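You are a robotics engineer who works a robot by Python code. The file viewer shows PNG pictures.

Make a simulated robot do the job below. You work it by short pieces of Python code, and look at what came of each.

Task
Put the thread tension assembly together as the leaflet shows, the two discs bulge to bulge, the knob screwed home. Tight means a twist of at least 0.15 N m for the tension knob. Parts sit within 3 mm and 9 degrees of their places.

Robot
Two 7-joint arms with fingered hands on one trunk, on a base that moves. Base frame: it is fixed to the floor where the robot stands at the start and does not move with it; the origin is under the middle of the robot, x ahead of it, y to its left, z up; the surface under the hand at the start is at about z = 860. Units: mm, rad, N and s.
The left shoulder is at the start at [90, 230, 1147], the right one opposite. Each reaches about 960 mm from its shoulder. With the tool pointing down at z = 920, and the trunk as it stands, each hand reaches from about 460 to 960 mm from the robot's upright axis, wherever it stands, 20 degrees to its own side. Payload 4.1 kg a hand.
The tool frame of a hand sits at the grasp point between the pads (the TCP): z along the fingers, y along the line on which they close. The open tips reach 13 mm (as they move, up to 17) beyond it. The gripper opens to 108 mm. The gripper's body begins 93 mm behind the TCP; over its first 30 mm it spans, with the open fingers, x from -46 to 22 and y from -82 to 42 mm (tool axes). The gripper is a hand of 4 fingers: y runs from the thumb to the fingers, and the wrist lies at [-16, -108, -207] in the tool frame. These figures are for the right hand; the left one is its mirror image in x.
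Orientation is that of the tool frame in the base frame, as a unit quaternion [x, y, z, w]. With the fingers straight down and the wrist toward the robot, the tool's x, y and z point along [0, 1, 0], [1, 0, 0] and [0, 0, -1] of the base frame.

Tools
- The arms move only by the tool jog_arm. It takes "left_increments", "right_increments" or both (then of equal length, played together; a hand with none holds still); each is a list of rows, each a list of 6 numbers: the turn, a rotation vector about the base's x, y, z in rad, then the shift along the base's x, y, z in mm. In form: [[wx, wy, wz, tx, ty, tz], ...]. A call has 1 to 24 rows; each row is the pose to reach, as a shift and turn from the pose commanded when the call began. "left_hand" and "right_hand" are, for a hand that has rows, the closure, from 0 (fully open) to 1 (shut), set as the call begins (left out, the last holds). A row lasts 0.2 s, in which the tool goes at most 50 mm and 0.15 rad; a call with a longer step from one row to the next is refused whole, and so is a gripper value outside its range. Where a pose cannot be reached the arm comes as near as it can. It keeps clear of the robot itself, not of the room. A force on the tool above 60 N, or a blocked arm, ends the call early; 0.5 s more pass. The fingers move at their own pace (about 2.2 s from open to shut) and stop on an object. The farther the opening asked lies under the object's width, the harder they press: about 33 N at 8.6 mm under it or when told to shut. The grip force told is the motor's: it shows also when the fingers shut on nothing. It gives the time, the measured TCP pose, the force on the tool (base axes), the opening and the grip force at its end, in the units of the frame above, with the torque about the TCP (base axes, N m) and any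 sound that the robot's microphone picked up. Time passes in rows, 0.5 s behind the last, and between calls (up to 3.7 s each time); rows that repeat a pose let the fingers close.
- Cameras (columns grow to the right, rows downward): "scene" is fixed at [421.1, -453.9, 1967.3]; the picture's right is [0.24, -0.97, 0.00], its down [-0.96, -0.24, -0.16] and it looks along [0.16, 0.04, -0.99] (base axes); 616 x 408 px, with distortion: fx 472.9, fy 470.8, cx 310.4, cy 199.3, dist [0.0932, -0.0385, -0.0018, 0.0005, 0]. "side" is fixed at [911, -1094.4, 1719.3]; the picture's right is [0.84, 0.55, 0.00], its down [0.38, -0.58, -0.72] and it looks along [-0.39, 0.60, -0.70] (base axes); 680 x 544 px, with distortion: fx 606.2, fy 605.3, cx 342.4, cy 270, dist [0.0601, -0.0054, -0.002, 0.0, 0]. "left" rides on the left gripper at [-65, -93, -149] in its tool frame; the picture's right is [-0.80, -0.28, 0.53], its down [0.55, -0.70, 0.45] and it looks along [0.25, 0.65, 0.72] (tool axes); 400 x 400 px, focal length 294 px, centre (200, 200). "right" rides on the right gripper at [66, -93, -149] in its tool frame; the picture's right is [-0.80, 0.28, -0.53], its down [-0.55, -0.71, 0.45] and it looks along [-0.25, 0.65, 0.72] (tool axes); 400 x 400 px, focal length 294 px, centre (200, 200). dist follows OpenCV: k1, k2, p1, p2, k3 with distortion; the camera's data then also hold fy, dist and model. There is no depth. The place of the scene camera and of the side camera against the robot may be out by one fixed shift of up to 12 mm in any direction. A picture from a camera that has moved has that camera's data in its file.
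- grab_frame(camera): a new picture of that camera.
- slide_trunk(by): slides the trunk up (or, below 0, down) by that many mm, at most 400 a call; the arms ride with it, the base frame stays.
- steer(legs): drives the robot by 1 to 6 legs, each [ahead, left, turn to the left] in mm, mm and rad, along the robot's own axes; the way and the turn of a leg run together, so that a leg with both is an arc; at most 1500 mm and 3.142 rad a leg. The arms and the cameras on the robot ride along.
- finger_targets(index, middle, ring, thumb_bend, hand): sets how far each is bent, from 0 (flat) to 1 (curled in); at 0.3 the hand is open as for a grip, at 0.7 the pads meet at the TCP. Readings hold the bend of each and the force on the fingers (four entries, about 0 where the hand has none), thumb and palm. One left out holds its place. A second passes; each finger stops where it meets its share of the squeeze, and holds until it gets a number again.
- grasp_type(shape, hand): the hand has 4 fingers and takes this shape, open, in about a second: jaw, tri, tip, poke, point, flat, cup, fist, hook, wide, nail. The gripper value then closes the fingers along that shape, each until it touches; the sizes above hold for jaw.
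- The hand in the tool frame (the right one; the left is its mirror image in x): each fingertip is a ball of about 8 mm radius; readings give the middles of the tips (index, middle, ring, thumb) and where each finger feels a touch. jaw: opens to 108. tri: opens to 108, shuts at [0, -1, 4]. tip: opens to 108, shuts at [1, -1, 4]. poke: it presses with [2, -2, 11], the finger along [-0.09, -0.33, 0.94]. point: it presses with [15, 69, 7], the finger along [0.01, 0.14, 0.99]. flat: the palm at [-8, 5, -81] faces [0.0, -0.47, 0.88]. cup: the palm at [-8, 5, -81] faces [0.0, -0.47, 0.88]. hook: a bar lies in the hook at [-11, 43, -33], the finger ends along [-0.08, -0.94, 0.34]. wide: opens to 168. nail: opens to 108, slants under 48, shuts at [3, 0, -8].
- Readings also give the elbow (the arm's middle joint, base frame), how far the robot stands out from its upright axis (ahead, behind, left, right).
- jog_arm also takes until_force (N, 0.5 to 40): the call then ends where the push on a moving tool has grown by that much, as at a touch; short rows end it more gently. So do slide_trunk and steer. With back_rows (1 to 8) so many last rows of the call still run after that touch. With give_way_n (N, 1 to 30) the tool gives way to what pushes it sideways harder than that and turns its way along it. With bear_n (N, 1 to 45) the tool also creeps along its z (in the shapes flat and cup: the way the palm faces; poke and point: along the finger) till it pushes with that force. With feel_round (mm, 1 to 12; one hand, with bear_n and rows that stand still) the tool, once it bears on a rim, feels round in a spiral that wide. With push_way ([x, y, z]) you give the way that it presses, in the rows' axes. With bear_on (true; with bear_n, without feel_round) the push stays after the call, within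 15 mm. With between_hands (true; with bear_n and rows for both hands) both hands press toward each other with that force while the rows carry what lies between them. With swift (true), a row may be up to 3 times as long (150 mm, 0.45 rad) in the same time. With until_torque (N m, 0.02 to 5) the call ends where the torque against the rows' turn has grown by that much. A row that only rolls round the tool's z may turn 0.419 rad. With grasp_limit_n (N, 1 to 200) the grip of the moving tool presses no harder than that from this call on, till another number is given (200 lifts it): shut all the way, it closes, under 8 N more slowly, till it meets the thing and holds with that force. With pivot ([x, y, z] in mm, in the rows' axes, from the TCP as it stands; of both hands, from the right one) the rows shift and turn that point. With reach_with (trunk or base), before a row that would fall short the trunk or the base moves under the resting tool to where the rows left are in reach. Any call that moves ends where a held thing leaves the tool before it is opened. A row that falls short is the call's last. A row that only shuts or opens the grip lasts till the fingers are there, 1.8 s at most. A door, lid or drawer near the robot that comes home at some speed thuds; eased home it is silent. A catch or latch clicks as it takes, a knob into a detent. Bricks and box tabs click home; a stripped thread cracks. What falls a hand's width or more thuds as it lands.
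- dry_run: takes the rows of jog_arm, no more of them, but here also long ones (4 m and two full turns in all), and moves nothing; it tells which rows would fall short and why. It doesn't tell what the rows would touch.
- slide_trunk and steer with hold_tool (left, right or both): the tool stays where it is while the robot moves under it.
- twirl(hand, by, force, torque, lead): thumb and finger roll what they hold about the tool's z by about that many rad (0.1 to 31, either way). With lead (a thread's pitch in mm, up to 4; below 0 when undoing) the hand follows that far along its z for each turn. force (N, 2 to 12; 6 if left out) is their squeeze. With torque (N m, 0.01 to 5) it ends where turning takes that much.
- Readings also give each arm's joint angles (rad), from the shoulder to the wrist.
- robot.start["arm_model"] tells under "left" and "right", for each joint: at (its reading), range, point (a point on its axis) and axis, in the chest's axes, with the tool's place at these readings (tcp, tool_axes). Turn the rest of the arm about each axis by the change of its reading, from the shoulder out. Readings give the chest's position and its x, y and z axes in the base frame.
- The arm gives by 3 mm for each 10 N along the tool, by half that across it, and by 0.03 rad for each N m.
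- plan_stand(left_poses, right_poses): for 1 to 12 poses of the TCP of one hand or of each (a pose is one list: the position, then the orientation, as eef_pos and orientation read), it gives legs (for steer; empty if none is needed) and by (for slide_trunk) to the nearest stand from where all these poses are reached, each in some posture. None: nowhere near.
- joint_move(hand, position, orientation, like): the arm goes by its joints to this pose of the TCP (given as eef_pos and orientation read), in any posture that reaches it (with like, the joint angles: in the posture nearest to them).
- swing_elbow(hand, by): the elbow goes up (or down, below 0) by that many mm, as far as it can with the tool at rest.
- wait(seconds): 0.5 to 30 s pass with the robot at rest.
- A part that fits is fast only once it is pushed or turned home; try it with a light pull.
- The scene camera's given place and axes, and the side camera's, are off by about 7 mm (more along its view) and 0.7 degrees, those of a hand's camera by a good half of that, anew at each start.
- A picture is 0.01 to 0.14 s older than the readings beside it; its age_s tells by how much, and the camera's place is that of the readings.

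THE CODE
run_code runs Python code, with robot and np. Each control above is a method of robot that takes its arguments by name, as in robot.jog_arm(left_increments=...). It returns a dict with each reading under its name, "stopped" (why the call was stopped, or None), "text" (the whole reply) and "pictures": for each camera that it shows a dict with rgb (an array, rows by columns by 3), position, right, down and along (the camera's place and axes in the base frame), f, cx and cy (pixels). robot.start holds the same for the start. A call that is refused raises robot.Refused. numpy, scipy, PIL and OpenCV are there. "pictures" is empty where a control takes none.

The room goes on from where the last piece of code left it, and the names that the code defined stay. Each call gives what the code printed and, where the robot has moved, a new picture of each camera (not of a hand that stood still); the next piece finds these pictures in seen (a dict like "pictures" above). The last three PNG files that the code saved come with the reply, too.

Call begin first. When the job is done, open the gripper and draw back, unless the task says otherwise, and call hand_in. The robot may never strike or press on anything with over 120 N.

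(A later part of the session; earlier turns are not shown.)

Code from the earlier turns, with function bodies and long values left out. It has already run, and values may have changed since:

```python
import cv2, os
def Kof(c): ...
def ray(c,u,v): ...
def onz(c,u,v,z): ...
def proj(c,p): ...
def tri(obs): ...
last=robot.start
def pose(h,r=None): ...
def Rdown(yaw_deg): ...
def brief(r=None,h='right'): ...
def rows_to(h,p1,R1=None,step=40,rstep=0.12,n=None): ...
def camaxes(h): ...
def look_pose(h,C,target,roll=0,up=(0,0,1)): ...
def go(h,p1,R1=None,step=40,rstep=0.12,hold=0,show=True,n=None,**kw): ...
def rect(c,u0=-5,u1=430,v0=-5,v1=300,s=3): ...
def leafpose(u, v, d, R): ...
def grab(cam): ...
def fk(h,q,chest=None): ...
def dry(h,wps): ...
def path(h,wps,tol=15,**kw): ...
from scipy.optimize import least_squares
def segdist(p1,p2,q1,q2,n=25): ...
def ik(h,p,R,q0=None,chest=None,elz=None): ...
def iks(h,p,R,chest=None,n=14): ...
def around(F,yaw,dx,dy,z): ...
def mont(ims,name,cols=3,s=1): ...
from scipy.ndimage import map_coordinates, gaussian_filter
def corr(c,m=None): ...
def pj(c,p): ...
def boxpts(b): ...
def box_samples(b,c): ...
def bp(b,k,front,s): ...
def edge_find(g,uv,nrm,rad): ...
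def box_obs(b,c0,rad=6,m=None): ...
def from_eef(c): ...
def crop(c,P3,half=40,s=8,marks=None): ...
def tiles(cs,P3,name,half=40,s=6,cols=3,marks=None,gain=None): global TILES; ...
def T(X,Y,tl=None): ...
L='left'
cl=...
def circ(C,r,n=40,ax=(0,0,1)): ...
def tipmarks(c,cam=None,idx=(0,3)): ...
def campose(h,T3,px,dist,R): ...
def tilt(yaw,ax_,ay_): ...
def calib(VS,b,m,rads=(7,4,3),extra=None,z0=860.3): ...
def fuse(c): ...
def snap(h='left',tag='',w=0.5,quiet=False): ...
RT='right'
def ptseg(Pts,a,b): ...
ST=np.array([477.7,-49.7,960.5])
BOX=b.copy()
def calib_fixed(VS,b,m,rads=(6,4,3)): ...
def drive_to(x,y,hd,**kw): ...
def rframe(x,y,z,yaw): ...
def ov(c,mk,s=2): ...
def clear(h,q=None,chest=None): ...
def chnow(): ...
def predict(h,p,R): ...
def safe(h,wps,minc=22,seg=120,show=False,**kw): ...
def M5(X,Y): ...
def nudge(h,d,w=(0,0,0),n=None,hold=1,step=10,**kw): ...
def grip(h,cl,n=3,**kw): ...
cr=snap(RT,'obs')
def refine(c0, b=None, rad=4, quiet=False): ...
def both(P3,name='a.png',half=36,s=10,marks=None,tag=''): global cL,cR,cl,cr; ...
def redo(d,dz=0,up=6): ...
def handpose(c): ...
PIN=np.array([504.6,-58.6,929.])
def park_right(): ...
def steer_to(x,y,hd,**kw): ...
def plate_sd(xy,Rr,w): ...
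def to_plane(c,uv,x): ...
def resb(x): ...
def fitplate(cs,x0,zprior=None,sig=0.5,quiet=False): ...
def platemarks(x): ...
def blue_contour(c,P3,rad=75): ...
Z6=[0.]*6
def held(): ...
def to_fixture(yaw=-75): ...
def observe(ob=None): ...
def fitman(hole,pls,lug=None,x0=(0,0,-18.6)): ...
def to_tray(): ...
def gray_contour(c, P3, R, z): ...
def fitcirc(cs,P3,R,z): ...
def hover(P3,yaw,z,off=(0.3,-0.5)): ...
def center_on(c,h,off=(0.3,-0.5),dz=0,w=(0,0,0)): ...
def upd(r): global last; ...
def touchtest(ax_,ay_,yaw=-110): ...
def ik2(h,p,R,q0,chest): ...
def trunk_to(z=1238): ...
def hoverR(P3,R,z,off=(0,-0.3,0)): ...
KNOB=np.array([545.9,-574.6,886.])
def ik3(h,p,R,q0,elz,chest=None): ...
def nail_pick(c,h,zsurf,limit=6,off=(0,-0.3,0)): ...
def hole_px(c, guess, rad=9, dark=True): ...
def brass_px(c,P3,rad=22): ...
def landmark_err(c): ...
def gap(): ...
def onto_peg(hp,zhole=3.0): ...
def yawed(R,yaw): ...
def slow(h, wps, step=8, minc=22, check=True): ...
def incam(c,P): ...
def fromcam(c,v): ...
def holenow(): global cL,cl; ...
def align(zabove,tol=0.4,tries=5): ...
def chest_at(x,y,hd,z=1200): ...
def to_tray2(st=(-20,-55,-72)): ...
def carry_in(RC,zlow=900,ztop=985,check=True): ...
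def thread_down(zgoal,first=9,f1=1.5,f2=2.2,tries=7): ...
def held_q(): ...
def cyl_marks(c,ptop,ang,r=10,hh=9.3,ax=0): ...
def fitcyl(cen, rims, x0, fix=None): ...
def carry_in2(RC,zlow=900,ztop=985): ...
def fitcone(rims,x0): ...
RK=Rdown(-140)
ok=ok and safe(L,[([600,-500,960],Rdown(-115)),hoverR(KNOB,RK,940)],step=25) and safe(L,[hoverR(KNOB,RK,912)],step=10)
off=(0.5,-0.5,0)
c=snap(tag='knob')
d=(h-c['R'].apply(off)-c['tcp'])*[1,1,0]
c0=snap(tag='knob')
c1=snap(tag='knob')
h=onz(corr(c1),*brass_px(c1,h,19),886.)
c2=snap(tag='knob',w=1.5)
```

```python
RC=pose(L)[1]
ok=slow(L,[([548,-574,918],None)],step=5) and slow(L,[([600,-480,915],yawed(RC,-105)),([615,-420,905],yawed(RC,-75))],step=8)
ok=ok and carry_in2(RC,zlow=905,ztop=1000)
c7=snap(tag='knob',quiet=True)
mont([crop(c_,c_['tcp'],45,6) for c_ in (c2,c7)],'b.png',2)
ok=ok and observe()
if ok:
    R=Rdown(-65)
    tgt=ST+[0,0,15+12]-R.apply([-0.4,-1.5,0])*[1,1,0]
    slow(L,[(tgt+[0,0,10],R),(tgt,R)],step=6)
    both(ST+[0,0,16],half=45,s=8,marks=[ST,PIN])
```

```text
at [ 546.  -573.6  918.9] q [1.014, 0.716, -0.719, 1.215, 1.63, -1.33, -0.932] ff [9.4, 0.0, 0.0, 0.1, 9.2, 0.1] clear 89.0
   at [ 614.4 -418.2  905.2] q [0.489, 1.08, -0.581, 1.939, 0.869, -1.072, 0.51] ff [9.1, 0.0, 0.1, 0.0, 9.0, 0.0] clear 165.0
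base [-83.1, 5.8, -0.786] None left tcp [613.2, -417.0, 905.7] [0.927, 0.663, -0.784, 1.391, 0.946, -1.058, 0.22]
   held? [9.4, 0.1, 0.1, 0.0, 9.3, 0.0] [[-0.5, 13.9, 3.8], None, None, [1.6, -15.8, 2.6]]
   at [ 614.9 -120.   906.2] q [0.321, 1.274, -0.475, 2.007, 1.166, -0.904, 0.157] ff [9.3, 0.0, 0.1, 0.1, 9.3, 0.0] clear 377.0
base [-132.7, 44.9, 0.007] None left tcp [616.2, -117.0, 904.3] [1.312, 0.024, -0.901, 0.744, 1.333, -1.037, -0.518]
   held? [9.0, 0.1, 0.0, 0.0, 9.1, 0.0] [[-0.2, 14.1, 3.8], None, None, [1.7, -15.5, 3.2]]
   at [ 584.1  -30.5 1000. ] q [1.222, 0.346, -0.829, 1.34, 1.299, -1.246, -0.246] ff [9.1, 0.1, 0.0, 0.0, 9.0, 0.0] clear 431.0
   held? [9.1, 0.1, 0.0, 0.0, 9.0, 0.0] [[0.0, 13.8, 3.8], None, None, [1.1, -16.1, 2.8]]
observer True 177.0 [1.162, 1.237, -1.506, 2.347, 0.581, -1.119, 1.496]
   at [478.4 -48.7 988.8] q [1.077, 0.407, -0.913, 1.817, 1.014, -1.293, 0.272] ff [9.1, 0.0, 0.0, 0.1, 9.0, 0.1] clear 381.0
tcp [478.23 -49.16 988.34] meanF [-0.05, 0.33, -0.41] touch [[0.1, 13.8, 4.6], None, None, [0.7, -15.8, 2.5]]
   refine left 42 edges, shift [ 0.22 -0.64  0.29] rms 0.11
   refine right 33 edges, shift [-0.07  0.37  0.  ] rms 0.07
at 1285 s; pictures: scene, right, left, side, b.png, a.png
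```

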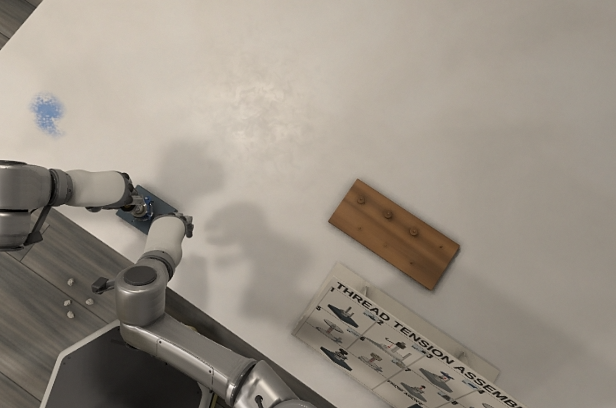

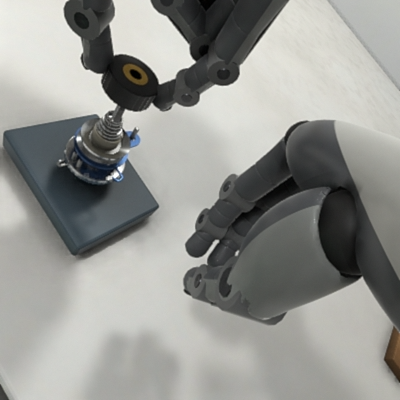

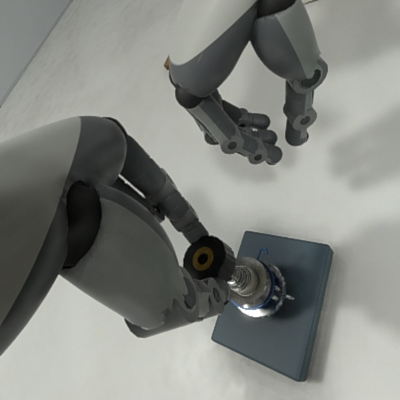

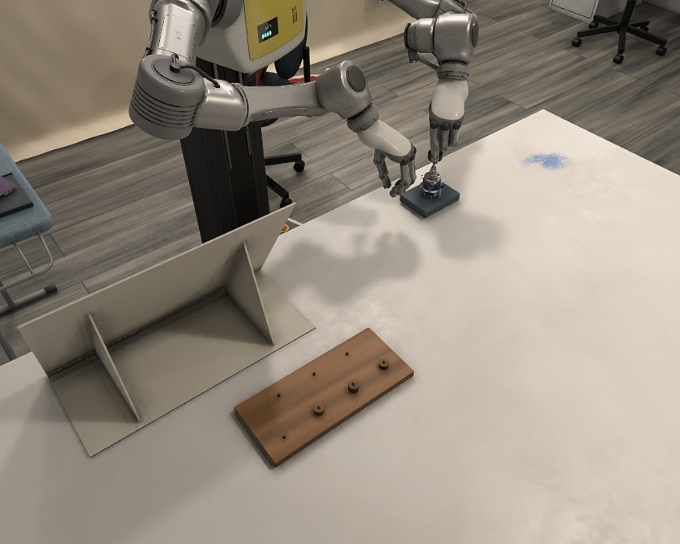

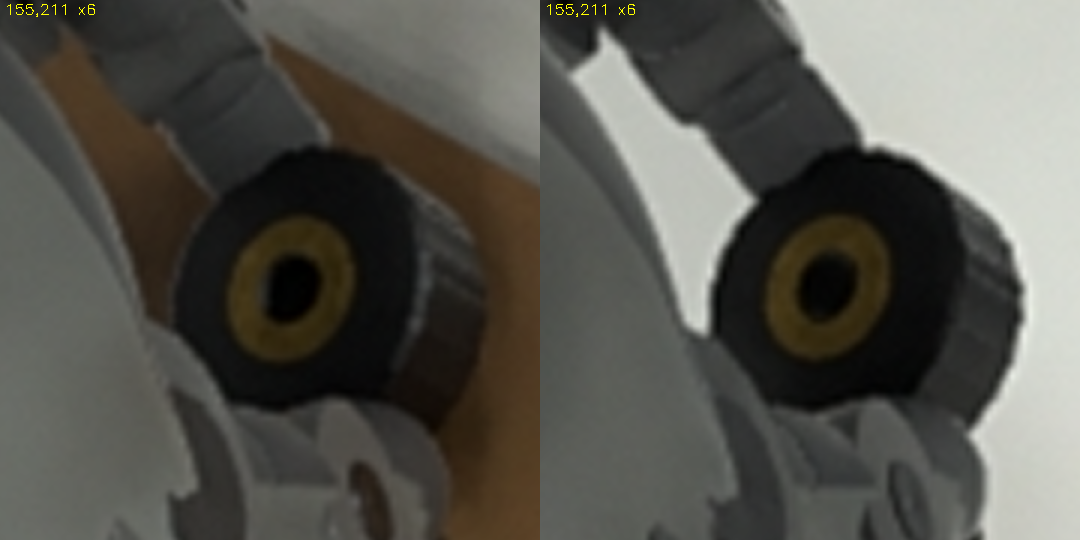

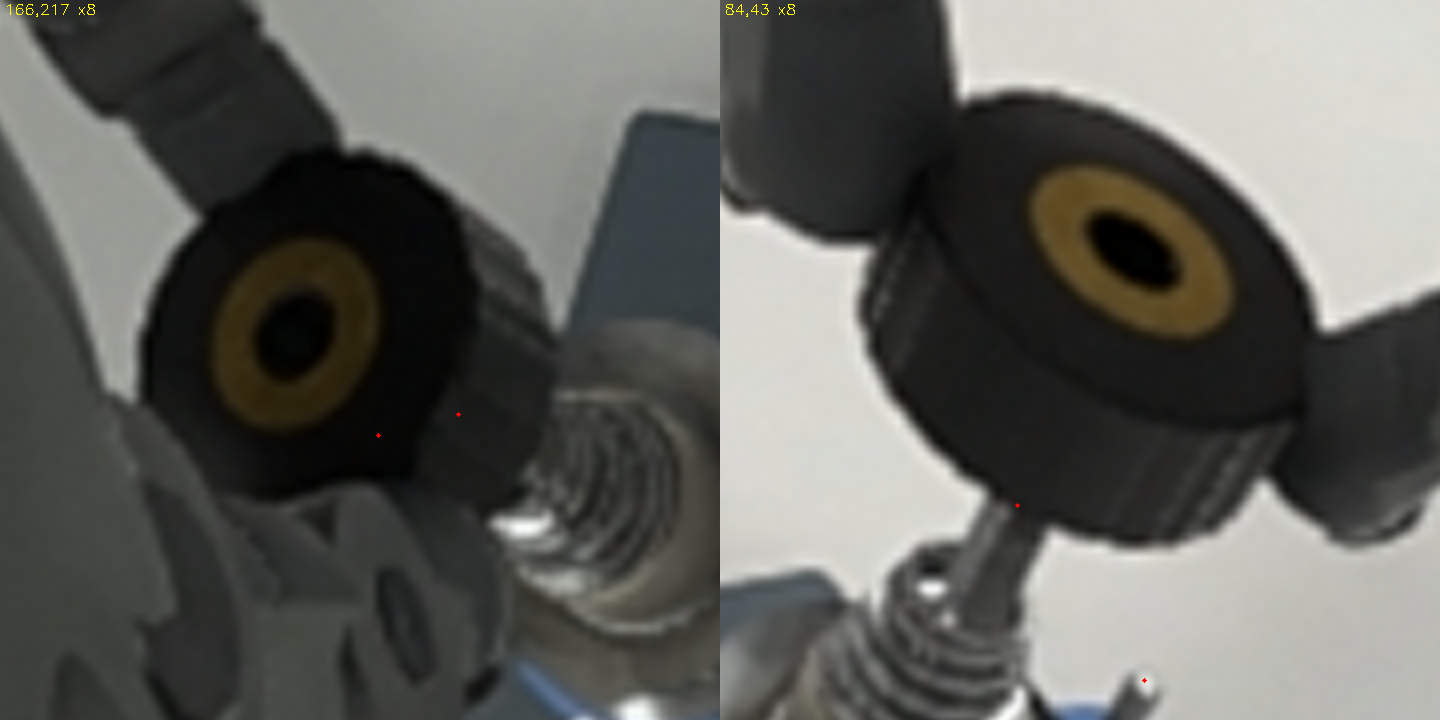

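```python
def brass_contour(c,P3,rad=22,thr=25):
    uv=proj(corr(c),P3);im=c['rgb'].astype(float);g=gaussian_filter((im[...,0]-im[...,2]),0.5);yy,xx=np.mgrid[0:400,0:400]
    m_=(np.hypot(xx-uv[0],yy-uv[1])<rad);gg=g*m_;thr=0.5*np.percentile(gg[m_],90)
    mask=((cv2.resize(gg,None,fx=4,fy=4,interpolation=cv2.INTER_CUBIC))>thr).astype(np.uint8)
    cs,_=cv2.findContours(mask,cv2.RETR_EXTERNAL,cv2.CHAIN_APPROX_NONE);k=max(cs,key=cv2.contourArea)[:,0]
    k=(k+.5)/4-.5;return [(corr(c),u,v) for u,v in k[::max(1,len(k)//24)]]
def fitknob(rims,x0,prior=None):
    def unpack(x):
        n=np.array([x[3],x[4],1.]);n/=np.linalg.norm(n);return x[:3],n,x[5],x[6],x[7]
    def f(x):
        p,n,rb,r,hh=unpack(x);out=[];cache={}
        for (c,u,v),lv in rims:
            key=(tuple(c['position']),lv)
            if key not in cache: cache[key]=pj(c,circ(p-n*hh*(lv==1),rb if lv==2 else r,360,n))
            q=cache[key];dd=np.hypot(*(q-[u,v]).T);i=dd.argmin()
            t=q[(i+1)%360]-q[i-1];t/=np.linalg.norm(t);e=np.array([u,v])-q[i];out.append(e[0]*t[1]-e[1]*t[0])
        pr=prior or (8,15.5,13,.05)
        return np.r_[out,(np.array([rb,r,hh])-pr[:3])*pr[3]]
    s=least_squares(f,x0,x_scale=[1,1,1,.05,.05,1,1,1]);p,n,rb,r,hh=unpack(s.x)
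    print('top',p,'axis deg',np.round(n[:2]*57.3,1).tolist(),'rb',round(rb,2),'r',round(r,2),'h',round(hh,2),'rms',round(s.fun.std(),2));return p,n,rb,r,hh
p0,_=tri([T(296,334),T(1133,251)]);print(p0)
bc=[(o,2) for c_ in (cL,cR) for o in brass_contour(c_,p0,19)]
rims=[(T(*q),0) for q in [(138,370),(150,300),(180,240),(350,150),(420,170),(462,215),(478,300),(445,395),(975,103),(1030,90),(1110,108),(1190,150),(1260,215),(1310,300),(930,230),(1010,325),(1110,398),(1220,425),(1290,413)]]+[(T(*q),1) for q in [(535,285),(557,350),(548,430),(520,490),(860,305),(885,390),(950,465),(1060,530),(1140,546),(1210,532)]]
fitknob(bc,np.r_[p0,0,0,8,15.5,13])
ptop,n,rb,rk,hk=fitknob(bc+rims,np.r_[p0,0,0,8,15.5,13])
print('bottom-ST',ptop-n*hk-ST,'axis in tool',cl['R'].inv().apply(n)*57.3,'top in tool',cl['R'].inv().apply(ptop-handpose(cl)))
tiles([cL,cR],ST+[0,0,16],'a.png',45,8,2,[circ(ptop,rb,30,n),circ(ptop,rk,50,n),circ(ptop-n*hk,rk,50,n),ST])
```

```text
[477.93 -48.9  986.67]
top [477.96 -48.96 986.9 ] axis deg [-1.1, -1.6] rb 7.61 r 15.5 h 13.0 rms 0.14
top [477.84 -49.02 986.81] axis deg [0.7, -1.6] rb 7.7 r 15.4 h 13.71 rms 0.44
bottom-ST [-0.02  1.06 12.61] axis in tool [ -0.01   1.63 -57.28] top in tool [-0.24 -1.05  1.88]
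at 1285 s; pictures: a.png
```

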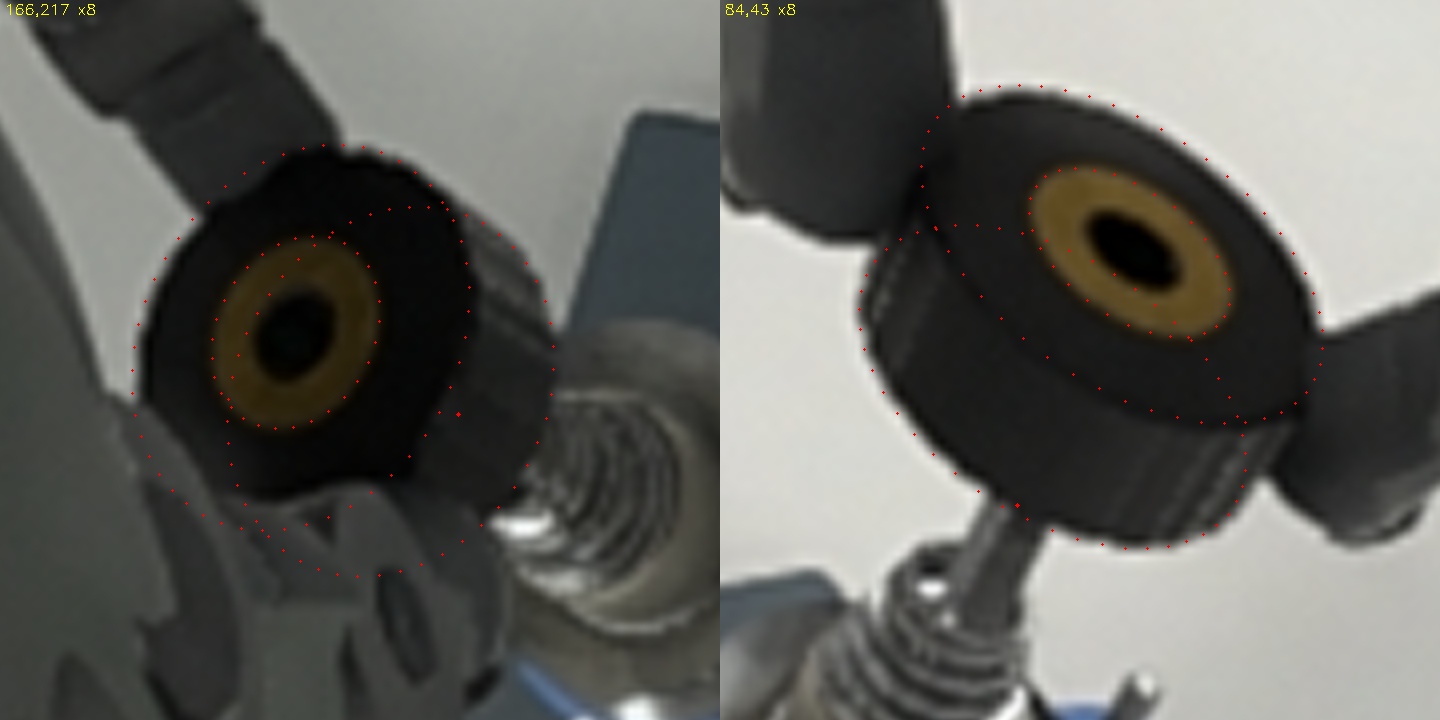

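```python
n=np.array([0.1,-1.5,57.3]);n/=np.linalg.norm(n)
H=ptop-n*hk;HC=incam(cL,H);TC=incam(cL,ptop)
nudge(L,[0,0,0],w=np.cross(n,[0,0,1]),n=3,pivot=list(H-cl['tcp']))
h=align(2.5,tol=0.4,tries=6)
r=nudge(L,[0,0,-12],step=0.6,hold=0,until_force=2.0);print(bool(r['stopped']),r['left_force'],r['left_eef_pos']);h=holenow()
both(ST+[0,0,4],half=45,s=8)
pt=fromcam(cL,TC);pb=fromcam(cL,HC);n_=(pt-pb)/np.linalg.norm(pt-pb);print(pb-ST,n_*57.3)
tiles([cL,cR],ST+[0,0,4],'a.png',45,8,2,[circ(pt,rb,30,n_),circ(pb,rk,50,n_),ST])
```

```text
hole-ST [-0.06  2.13 12.47] F [-0.28, 0.06, -0.18] ff [9.2, 0.0, 0.0, 0.0, 9.1, 0.0]
   hole-ST [ 0.18 -0.65  3.91] F [0.09, -0.27, 0.29] ff [9.0, 0.0, 0.0, 0.0, 9.1, 0.0]
   hole-ST [-0.07  0.14  3.61] F [0.15, -0.56, -0.4] ff [9.0, 0.0, 0.1, 0.0, 9.1, 0.0]
True [1.3, 0.4, -1.0] [477.2, -49.9, 969.0]
   hole-ST [-0.32 -0.34 -6.53] F [1.09, 0.52, 0.19] ff [9.1, 0.0, 0.0, 0.1, 9.0, 0.0]
tcp [477.85 -50.54 969.35] meanF [1.15, 0.15, -0.36] touch [[0.2, 14.4, 3.6], None, None, [1.3, -16.1, 2.8]]
   refine left 42 edges, shift [ 0.19 -0.17  0.15] rms 0.09
   refine right 30 edges, shift [-0.06  0.32  0.01] rms 0.06
[-0.32 -0.3  -6.58] [ 0.1   0.23 57.3 ]
at 1295 s; pictures: scene, left, side, a.png
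```

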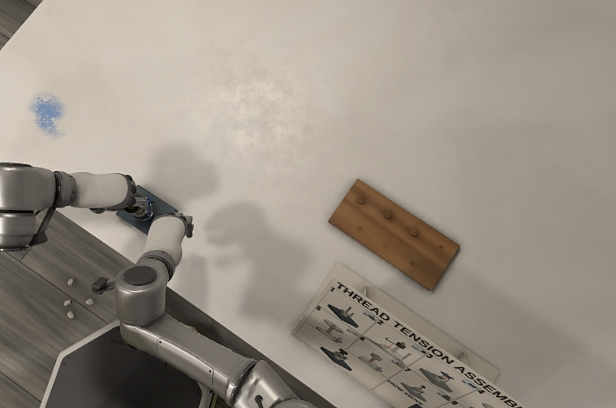

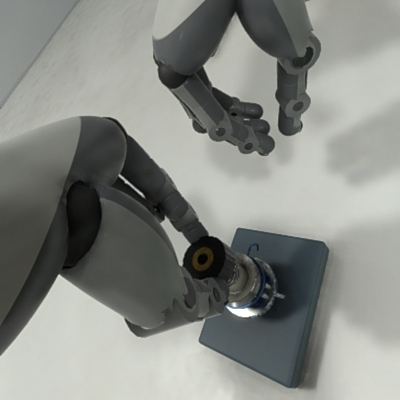

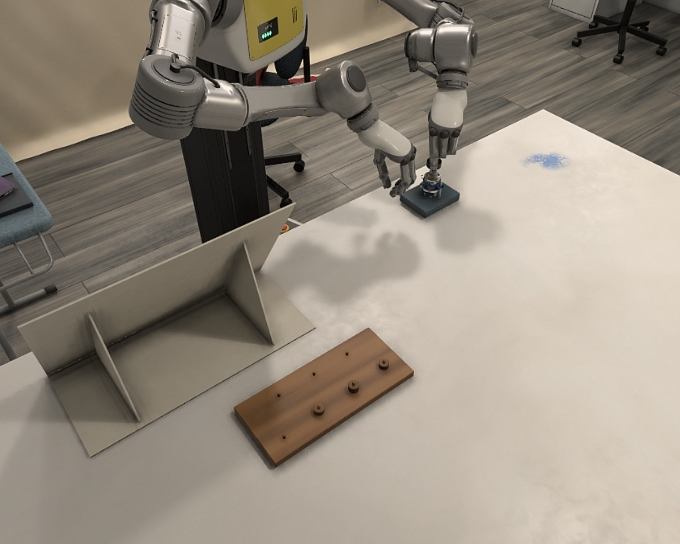

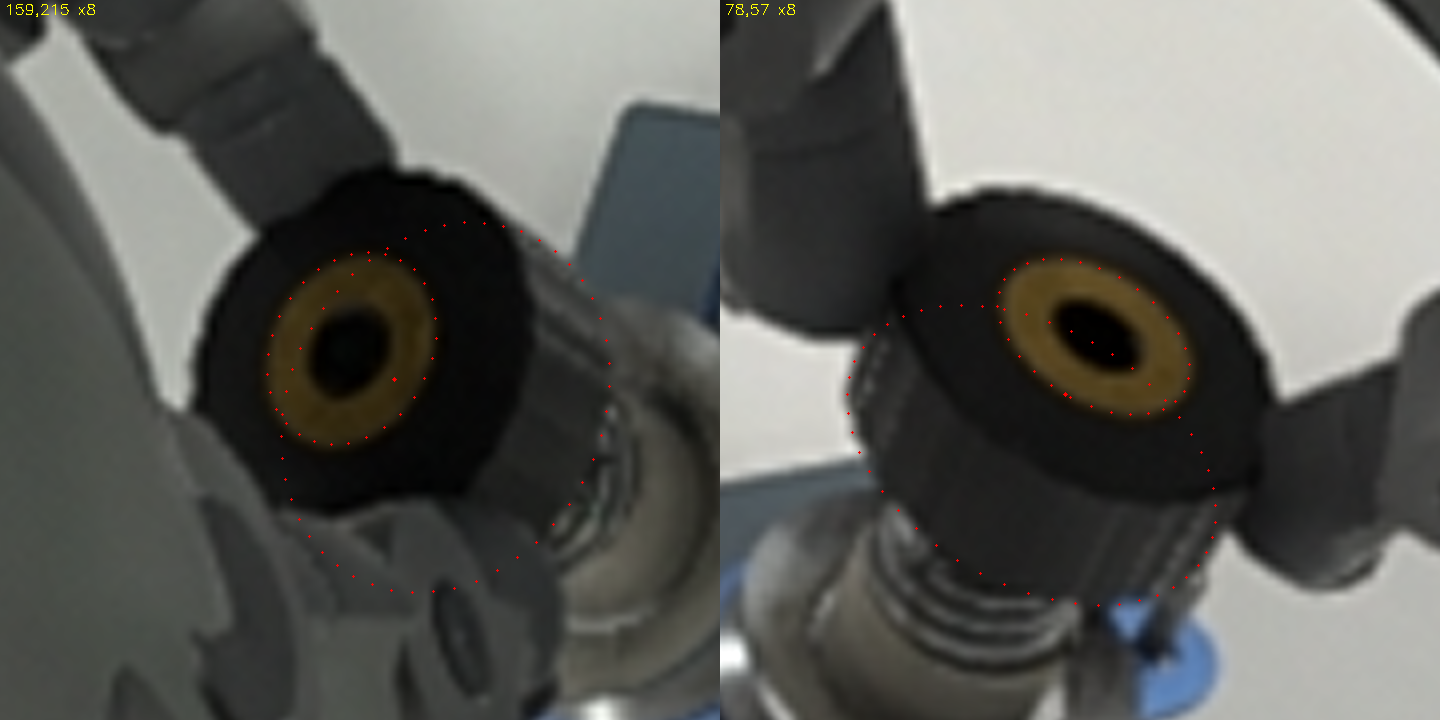

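```python
r=nudge(L,[0.3,0.2,-6],step=0.5,hold=0,until_force=3.0);print(bool(r['stopped']),r['left_force'],r['left_eef_pos']);h=holenow();print(last['left_torque'],last.get('left_touch'))
```

```text
True [1.8, 1.2, 1.4] [477.1, -50.2, 968.9]
   hole-ST [-0.33 -0.37 -6.83] F [1.08, -0.16, 1.14] ff [9.9, 0.1, 0.1, 0.0, 8.8, 0.0]
[-0.02, 0.0, 0.0] [[-0.3, 13.9, 4.3], None, None, [0.7, -15.9, 2.9]]
at 1297 s; pictures: scene, side
```

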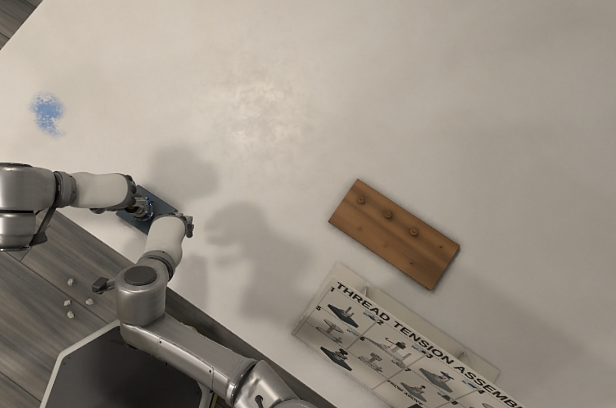

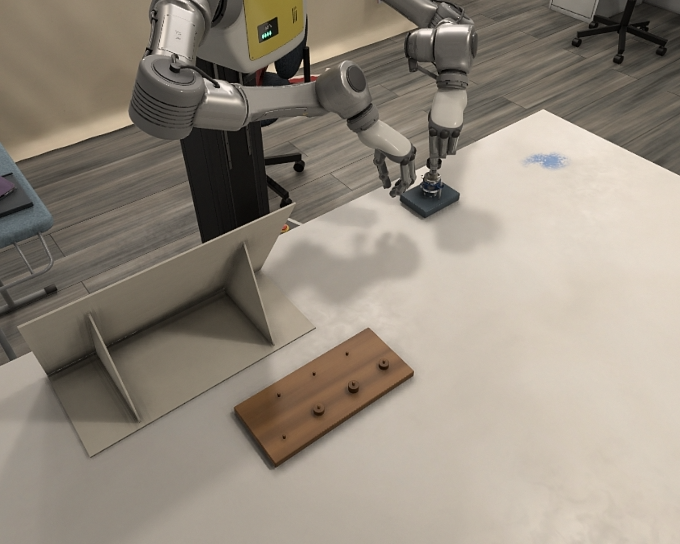

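```python
def knobstate(show=True,name='a.png'):
    global ptop,cl,cr,cL,cR
    cl=snap(L,'screw',quiet=True);cr=snap(RT,'screw',w=0,quiet=True);cL,cR=refine(cl,quiet=True),refine(cr)
    try:
        bc=[(o,2) for c_ in (cL,cR) for o in brass_contour(c_,ptop,19)]
        ptop,n,_,_,_=fitknob(bc,np.r_[ptop,0,0,7.6,15.4,13.7],(7.6,15.4,13.7,.3))
    except Exception as e: print('fit failed',e)
    print('   top-ST',ptop-ST,'in tool',cl['R'].inv().apply(ptop-handpose(cl)),'F',last['left_mean force'],'T',last['left_torque'],'ff',last['left_finger forces'])
    if show: tiles([cL,cR],ptop-[0,0,10],name,50,7,2,[ptop,PIN])
ptop=fromcam(cL,TC)
knobstate(False)
r=upd(robot.twirl(hand='left',by=2.0,force=6,torque=0.06,lead=1.0));print(r['text'][:600])
knobstate()
```

```text
refine right 30 edges, shift [-0.07  0.38 -0.02] rms 0.08
top [477.9  -49.86 967.38] axis deg [-1.9, -0.3] rb 7.62 r 15.4 h 13.7 rms 0.11
   top-ST [ 0.2  -0.16  6.88] in tool [ 0.26 -0.76  2.11] F [1.17, -0.64, 0.54] T [0.01, 0.0, -0.03] ff [10.2, 0.0, 0.1, 0.0, 9.0, 0.0]
   >> fingers rolled: 2.007
   >> strokes: 2
time: 1306.9
left_eef_pos: [476.6, -50.6, 967.9]
left_orientation: [0.709, -0.705, 0.009, 0.01]
left_force: [0.0, -0.4, -0.6]
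left_mean force: [-0.6, 0.23, -0.08]
left_torque: [0.03, 0.0, 0.02]
left_opening: 35.3
left_gripper_force: 0.1
left_shape: tip
left_bend: [0.56, 0.93, 0.95, 0.57]
left_finger forces: [0.0, 0.0, 0.0, 0.0, 0.1, 0.0]
left_fingertips: [[-0.1, 26.5, 4.9], [8.7, -3.8, -50.9], [27.4, -8.4, -59.3], [1.7, -25.5, 3.2]]
left_joint angles: [1.45, 0.019, -0.92, 0.785, 1.749, -2.011, -2.021]
left_elbow: [320.9, 165.5, 1182.4]
right_eef_pos: [434.8, -155.2, 954.4]
right_orientation: [
   refine right 31 edges, shift [-0.01  0.38 -0.1 ] rms 0.39
top [477.22 -49.64 966.71] axis deg [-4.7, -17.4] rb 8.92 r 15.4 h 13.7 rms 2.92
   top-ST [-0.48  0.06  6.21] in tool [ 0.1  -0.25  2.  ] F [0.19, 0.34, 0.07] T [0.03, 0.03, 0.03] ff [0.0, 0.0, 0.2, 0.0, 0.1, 0.0]
at 1307 s; pictures: scene, left, side, a.png
```

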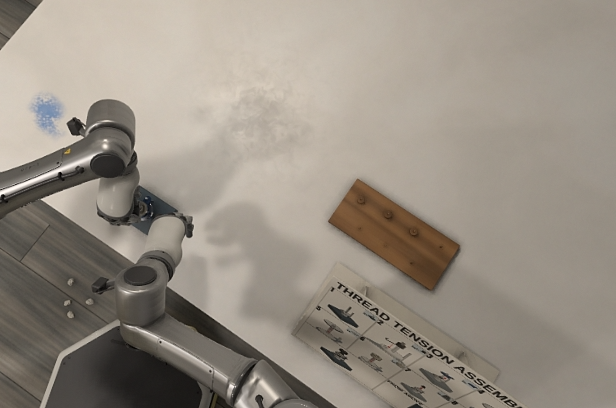

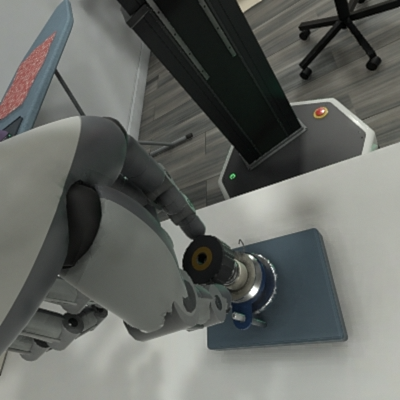

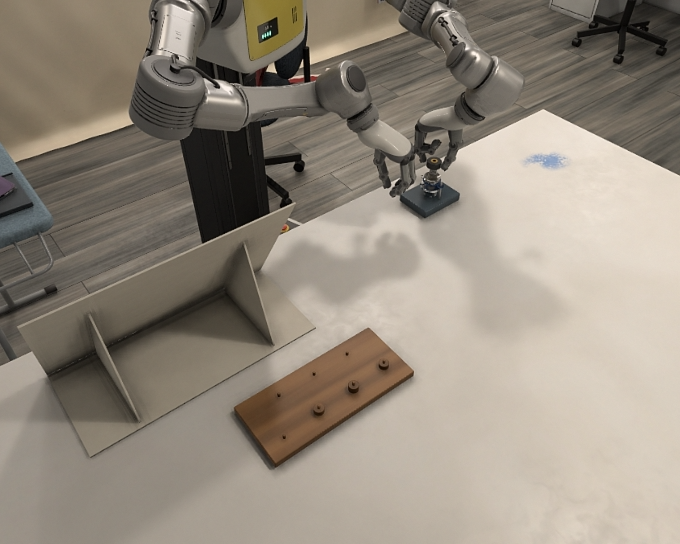

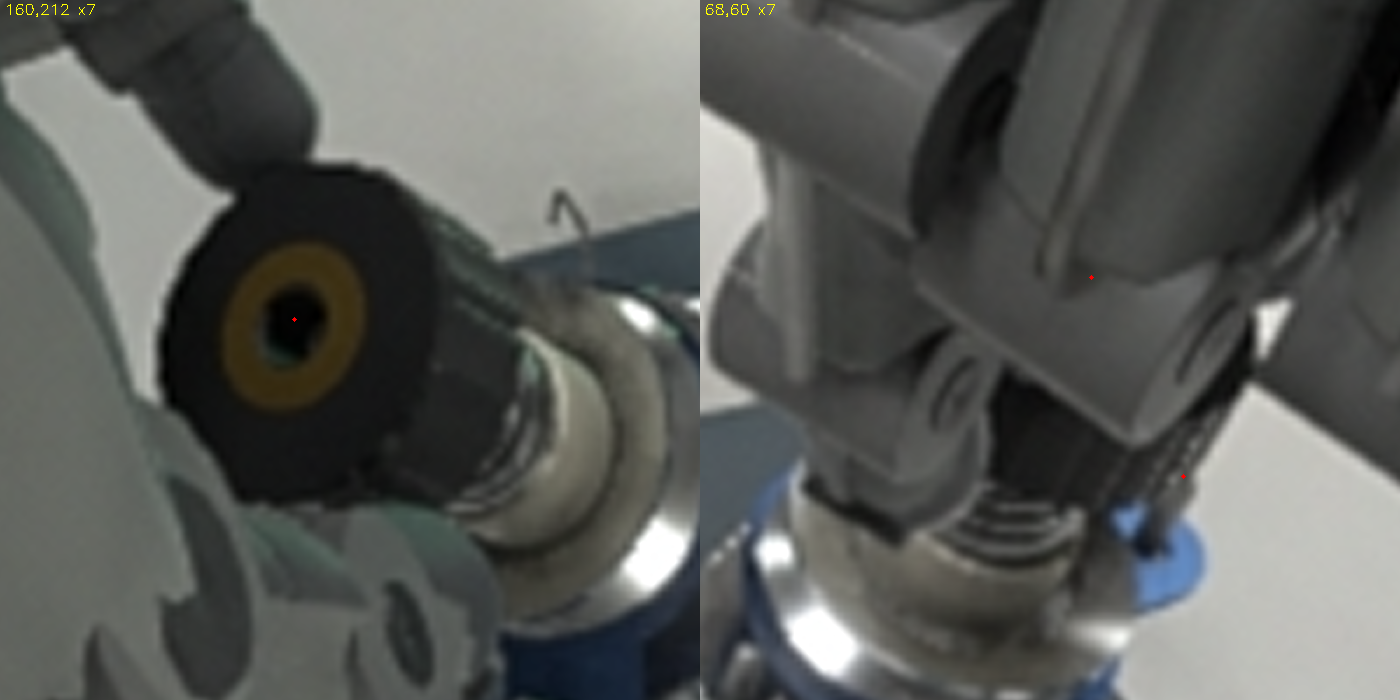

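```python
print(last['right_force'],BOX,boxpts(BOX)[0])
grip(L,0.58,n=3)
def yawof(R):
    y=R.apply([0,1,0]);return np.degrees(np.arctan2(y[1],y[0]))
def roll_to(yaw,ztcp,off=(0.2,-0.9),rs=0.14,corr_=np.zeros(3),**kw):
    p0,R0=pose(L);y0=yawof(R0);y0=y0-360 if y0>90 else y0
    n=int(np.clip(np.ceil(abs(np.radians(yaw-y0))/rs),2,23));rows=[]
    w0=(Rdown(y0)*R0.inv()).as_rotvec();e0=p0-(ST*[1,1,0]-Rdown(y0).apply([*off,0])+[0,0,p0[2]])
    for i in range(1,n+1):
        s=i/n;Ri=Rdown(y0+(yaw-y0)*s);k=min(1,s*2)
        pi=ST*[1,1,0]-Ri.apply([*off,0])+[0,0,p0[2]+(ztcp-p0[2])*s]+e0*(1-k)+corr_*k
        rows.append(list(np.r_[(Ri*R0.inv()).as_rotvec(),pi-p0]))
    return upd(robot.jog_arm(left_increments=rows,**kw))
r=roll_to(-90,968,until_force=4);brief(h=L)
park_right()
def knobL(c0,zg):
    # knob's top from the left camera, on the stud's axis
    c=refine(c0,quiet=True);ob=brass_contour(c,np.r_[ST[:2],zg],19)
    uv=np.array([o[1:] for o in ob],np.float32);(u,v),_,_=cv2.fitEllipse(uv)
    zs=np.arange(zg-6,zg+6,.02);q=pj(c,np.c_[np.full(len(zs),ST[0]),np.full(len(zs),ST[1]),zs]);e=np.hypot(*(q-[u,v]).T);i=e.argmin()
    hp_=handpose(c0);t=c0['R'].inv().apply(np.r_[ST[:2],zs[i]]-hp_)
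    print(f'   knob top {zs[i]:.2f} (miss {e[i]:.1f}px) in tool {t} shift {c["position"]-corr(c0)["position"]}');return zs[i],hp_,c
c=snap(L,'screw',quiet=True);zk,hp_,cL=knobL(c,967)
tiles([cL],np.r_[ST[:2],zk-10],'a.png',55,7,1,[circ(np.r_[ST[:2],zk],7.6,24),circ(np.r_[ST[:2],zk],15.4,40),PIN])
```

```text
[-0.2, -0.8, 0.4] [477.81 -49.78  -0.32 109.58  83.49 877.54 860.95] [array([534.85, -11.17,   0.  ]), array([ 499.89, -115.02,    0.  ]), array([420.76, -88.38,   0.  ]), array([455.73,  15.47,   0.  ])]
   grip 0.58 open 42.7 gf 0.2 ff [0.0, 0.0, 0.1, 0.0, 0.0, 0.1] tips [0.6, 30.3, 5.1] [3.2, -31.1, 2.9] F [0.7, -0.1, 0.8]
t=1311.5 stop=None p=[476.1 -48.4 969.9] yaw=-90.0 z=[0.006, 0.0, -1.0] F=[0.0, 0.1, -0.9] T=[-0.03, 0.01, -0.02] open=43.2 gf=0.1 ff=[0.0, 0.1, 0.1, 0.0, 0.1, 0.0] elbow=[317.7, 355.9, 1144.3]
right parked True [1.744, 1.546, -1.264, 2.22, 1.578, -1.213, 0.885]
   knob top 967.12 (miss 0.2px) in tool [0.42 0.28 2.04] shift [ 0.13 -0.54  0.39]
at 1316 s; pictures: scene, right, left, side, a.png
```

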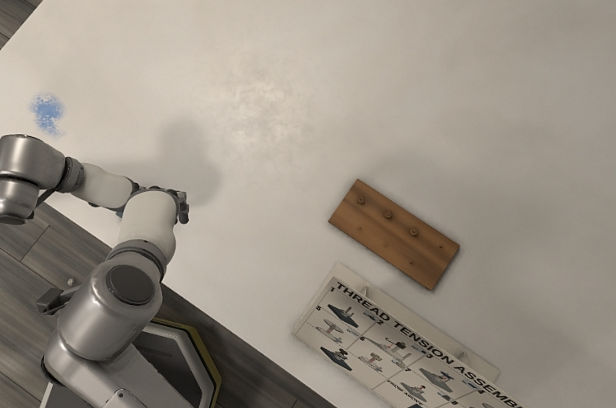

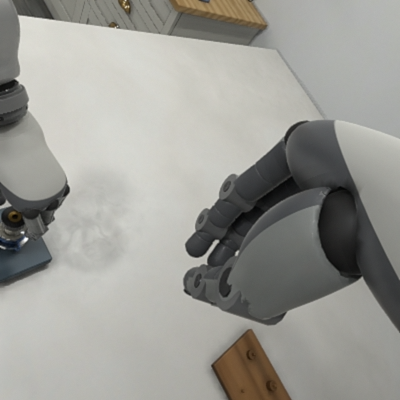

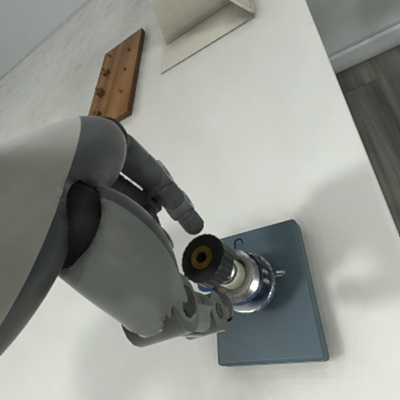

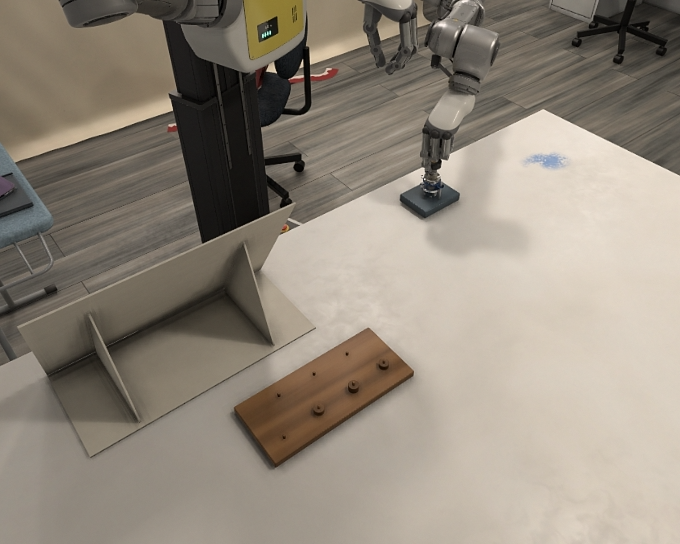

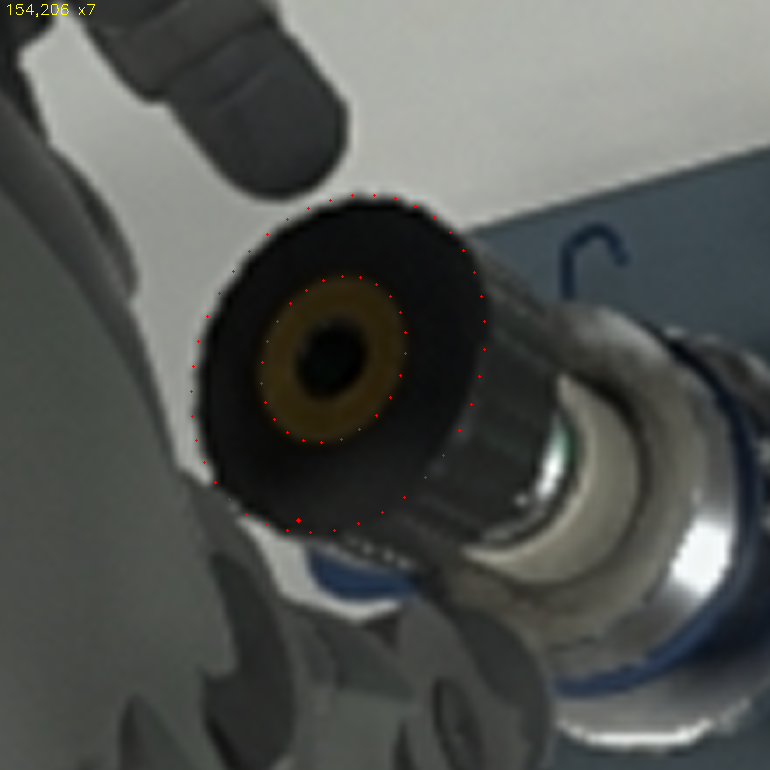

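```python
TURN=[2.0];ZK=[zk]
def stroke(y0=-20,y1=-145,limit=8,tq=0.08,rs=0.12,pitch=1.0,push=0.3,look=True):
    zk=ZK[-1];zt=zk-0.5
    r=roll_to(y0,zt,rs=0.2,until_force=5) if False else roll_to(y0,zt,rs=0.16)
    if r['stopped']: print('stopped going back',r['stopped']);return None
    c=snap(L,'screw',quiet=True);z,hp_,_=knobL(c,zk);ZK.append(z)
    d=(ST*[1,1,0]-c['R'].apply([0.2,-0.9,0])-hp_)*[1,1,0]
    if np.linalg.norm(d)>4: print('far off',d);return None
    nudge(L,d*(np.linalg.norm(d)>0.8),n=1,hold=4,left_hand=1.0,grasp_limit_n=limit)
    f=last['left_finger forces']
    if not(f[0]>2 and f[4]>2): grip(L,1.0,n=3);f=last['left_finger forces']
    F0=last['left_force'];p0,R0=pose(L);ya=yawof(R0)
    r=roll_to(y1,p0[2]-push-pitch*(y0-y1)/360,rs=rs,until_torque=tq)
    yb=yawof(pose(L)[1]);yb=yb-360 if yb>90 else yb;TURN.append(np.radians(ya-yb))
    upd(robot.wait(seconds=0.5))
    print(f"t={r['time']} turned {ya-yb:.0f} total {sum(TURN)/2/np.pi:.2f} turns; grip {f[0]},{f[4]} F0 {F0} F1 {last['left_mean force']} T {r['left_torque']} {last['left_torque']} stop {bool(r['stopped'])}")
    rr=r;grip_quiet(0.6);return rr
def grip_quiet(cl_): return upd(robot.jog_arm(left_increments=[Z6]*3,left_hand=cl_))
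for i in range(2):
    r=stroke()
    if r is None or r['stopped']: break
c=snap(L,'screw',quiet=True);zk,hp_,cL=knobL(c,ZK[-1])
tiles([cL],np.r_[ST[:2],zk-10],'a.png',55,7,1,[circ(np.r_[ST[:2],zk],7.6,24),circ(np.r_[ST[:2],zk],15.4,40),PIN])
```

```text
knob top 966.90 (miss 0.1px) in tool [-0.1  -1.83  0.46] shift [-0.17  0.35  0.36]
t=1325.1 turned 125 total 0.67 turns; grip 7.7,5.5 F0 [2.7, 0.1, -0.4] F1 [-0.96, 2.14, 1.44] T [-0.02, 0.0, 0.03] [0.03, -0.02, 0.01] stop False
   knob top 966.60 (miss 0.2px) in tool [-0.28 -1.03  1.76] shift [0.43 0.2  0.46]
t=1337.4 turned 125 total 1.01 turns; grip 7.2,7.2 F0 [-0.1, 0.6, 0.3] F1 [0.35, -2.97, 0.28] T [0.01, -0.01, 0.04] [0.0, 0.01, 0.02] stop False
   knob top 966.18 (miss 0.5px) in tool [ 0.33 -0.01  1.41] shift [-0.29  0.98  0.26]
at 1340 s; pictures: scene, left, side, a.png
```

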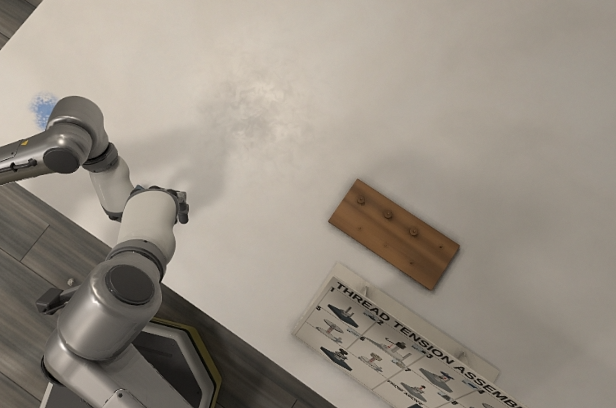

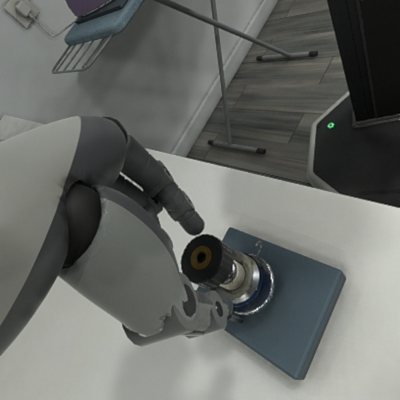

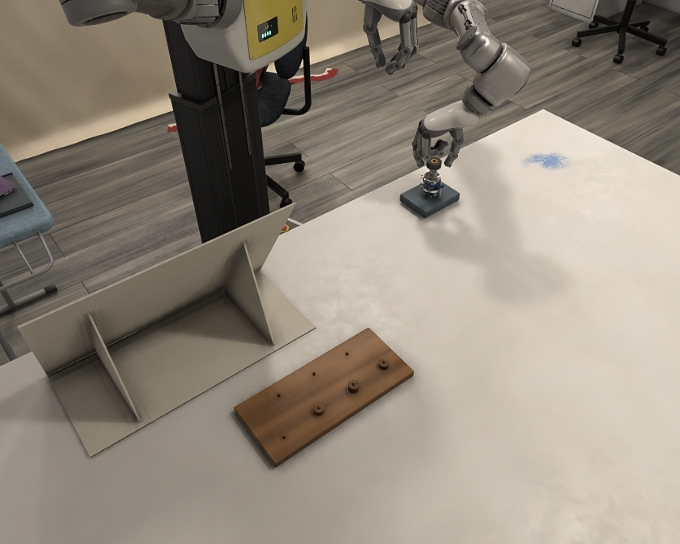

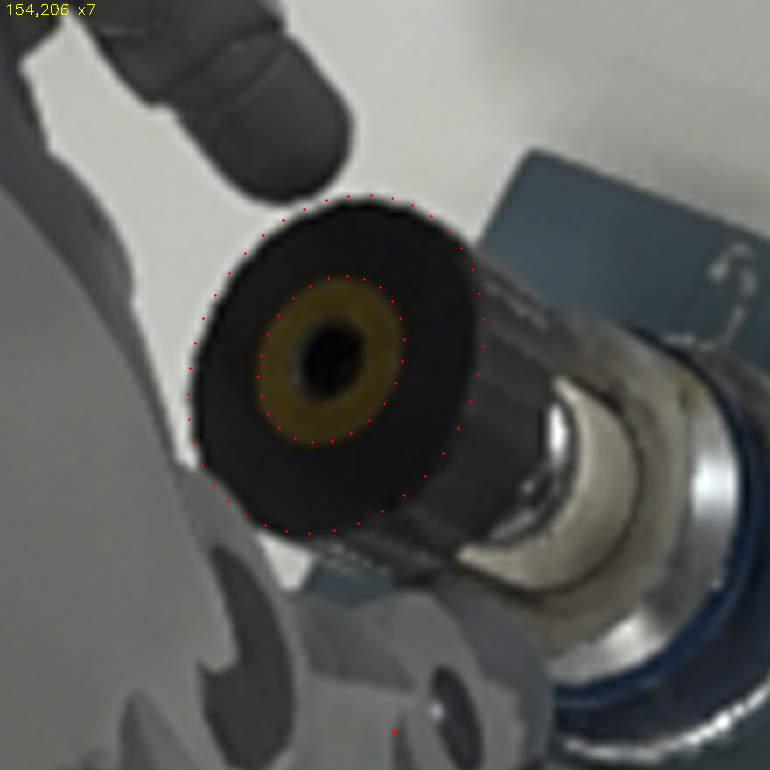

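```python
for i in range(9):
    r=stroke(push=0.1)
    if r is None or r['stopped']: break
c=snap(L,'screw',quiet=True);zk,hp_,cL=knobL(c,ZK[-1])
tiles([cL],np.r_[ST[:2],zk-10],'a.png',55,7,1,[circ(np.r_[ST[:2],zk],7.6,24),circ(np.r_[ST[:2],zk],15.4,40),PIN])
```

```text
knob top 966.24 (miss 0.1px) in tool [-0.31 -1.28  1.61] shift [0.04 0.3  0.35]
t=1350.6 turned 125 total 1.36 turns; grip 8.7,8.0 F0 [1.4, -0.1, 0.0] F1 [-0.3, -1.09, 0.42] T [0.01, -0.02, 0.02] [-0.01, 0.01, -0.02] stop False
   knob top 966.00 (miss 0.1px) in tool [-1.2  -1.7   0.11] shift [-0.33 -0.06  0.06]
t=1362.6 turned 125 total 1.71 turns; grip 8.3,6.6 F0 [0.8, -0.6, 0.6] F1 [0.15, 1.95, 0.11] T [0.01, 0.01, 0.06] [0.0, 0.01, 0.04] stop False
   knob top 965.46 (miss 0.3px) in tool [0.62 1.23 0.37] shift [0.31 0.85 0.11]
t=1374.5 turned 124 total 2.05 turns; grip 6.6,6.7 F0 [-0.3, 1.0, 0.3] F1 [-0.62, -2.32, 0.42] T [0.0, 0.02, 0.02] [-0.01, 0.02, 0.01] stop False
   knob top 965.22 (miss 0.4px) in tool [-1.79 -1.54  0.68] shift [ 0.2  -0.58  0.21]
t=1386.3 turned 125 total 2.40 turns; grip 7.0,5.8 F0 [1.7, 0.1, 0.4] F1 [0.07, 1.99, 0.31] T [0.02, -0.02, 0.0] [0.03, 0.01, -0.01] stop False
   knob top 964.74 (miss 0.1px) in tool [-0.   -1.83 -0.94] shift [-0.25  0.16  0.23]
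t=1399.4 turned 125 total 2.75 turns; grip 7.4,6.2 F0 [0.9, -0.2, -0.4] F1 [1.72, -0.65, -1.49] T [-0.01, 0.07, -0.03] [0.01, 0.03, 0.0] stop False
   knob top 964.60 (miss 0.6px) in tool [-1.5  -0.73 -0.81] shift [-0.56  0.04  0.  ]
t=1411.4 turned 125 total 3.09 turns; grip 7.1,6.7 F0 [-0.3, -0.4, 0.1] F1 [1.47, 2.38, 0.18] T [0.02, -0.03, 0.03] [0.01, 0.03, 0.03] stop False
   knob top 964.32 (miss 0.1px) in tool [ 1.66 -0.48  0.63] shift [-0.06 -0.1  -0.31]
t=1423.1 turned 125 total 3.44 turns; grip 5.9,5.6 F0 [0.1, 0.0, 0.0] F1 [2.7, 1.89, 0.28] T [0.02, -0.01, 0.0] [0.0, 0.0, 0.03] stop False
   knob top 963.98 (miss 0.2px) in tool [-0.47  0.05  0.94] shift [0.2  0.39 0.21]
t=1434.7 turned 125 total 3.79 turns; grip 7.4,7.5 F0 [0.4, 1.1, -0.2] F1 [0.31, 1.75, 0.16] T [0.04, -0.01, 0.06] [-0.04, 0.02, 0.06] stop False
   knob top 963.80 (miss 0.1px) in tool [-0.17 -0.32  1.34] shift [0.23 0.3  0.19]
   >> stopped in row 12 (left hand): the torque grew by the amount asked; the commanded pose is now the measured one
t=1446.2 turned 76 total 4.00 turns; grip 9.1,7.0 F0 [3.0, 0.2, -0.1] F1 [0.91, 2.34, 0.29] T [0.04, -0.01, 0.06] [-0.02, -0.04, 0.05] stop True
   knob top 963.36 (miss 0.7px) in tool [ 0.29 -2.63  0.3 ] shift [-0.66 -0.5  -0.19]
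at 1449 s; pictures: scene, left, side, a.png
```

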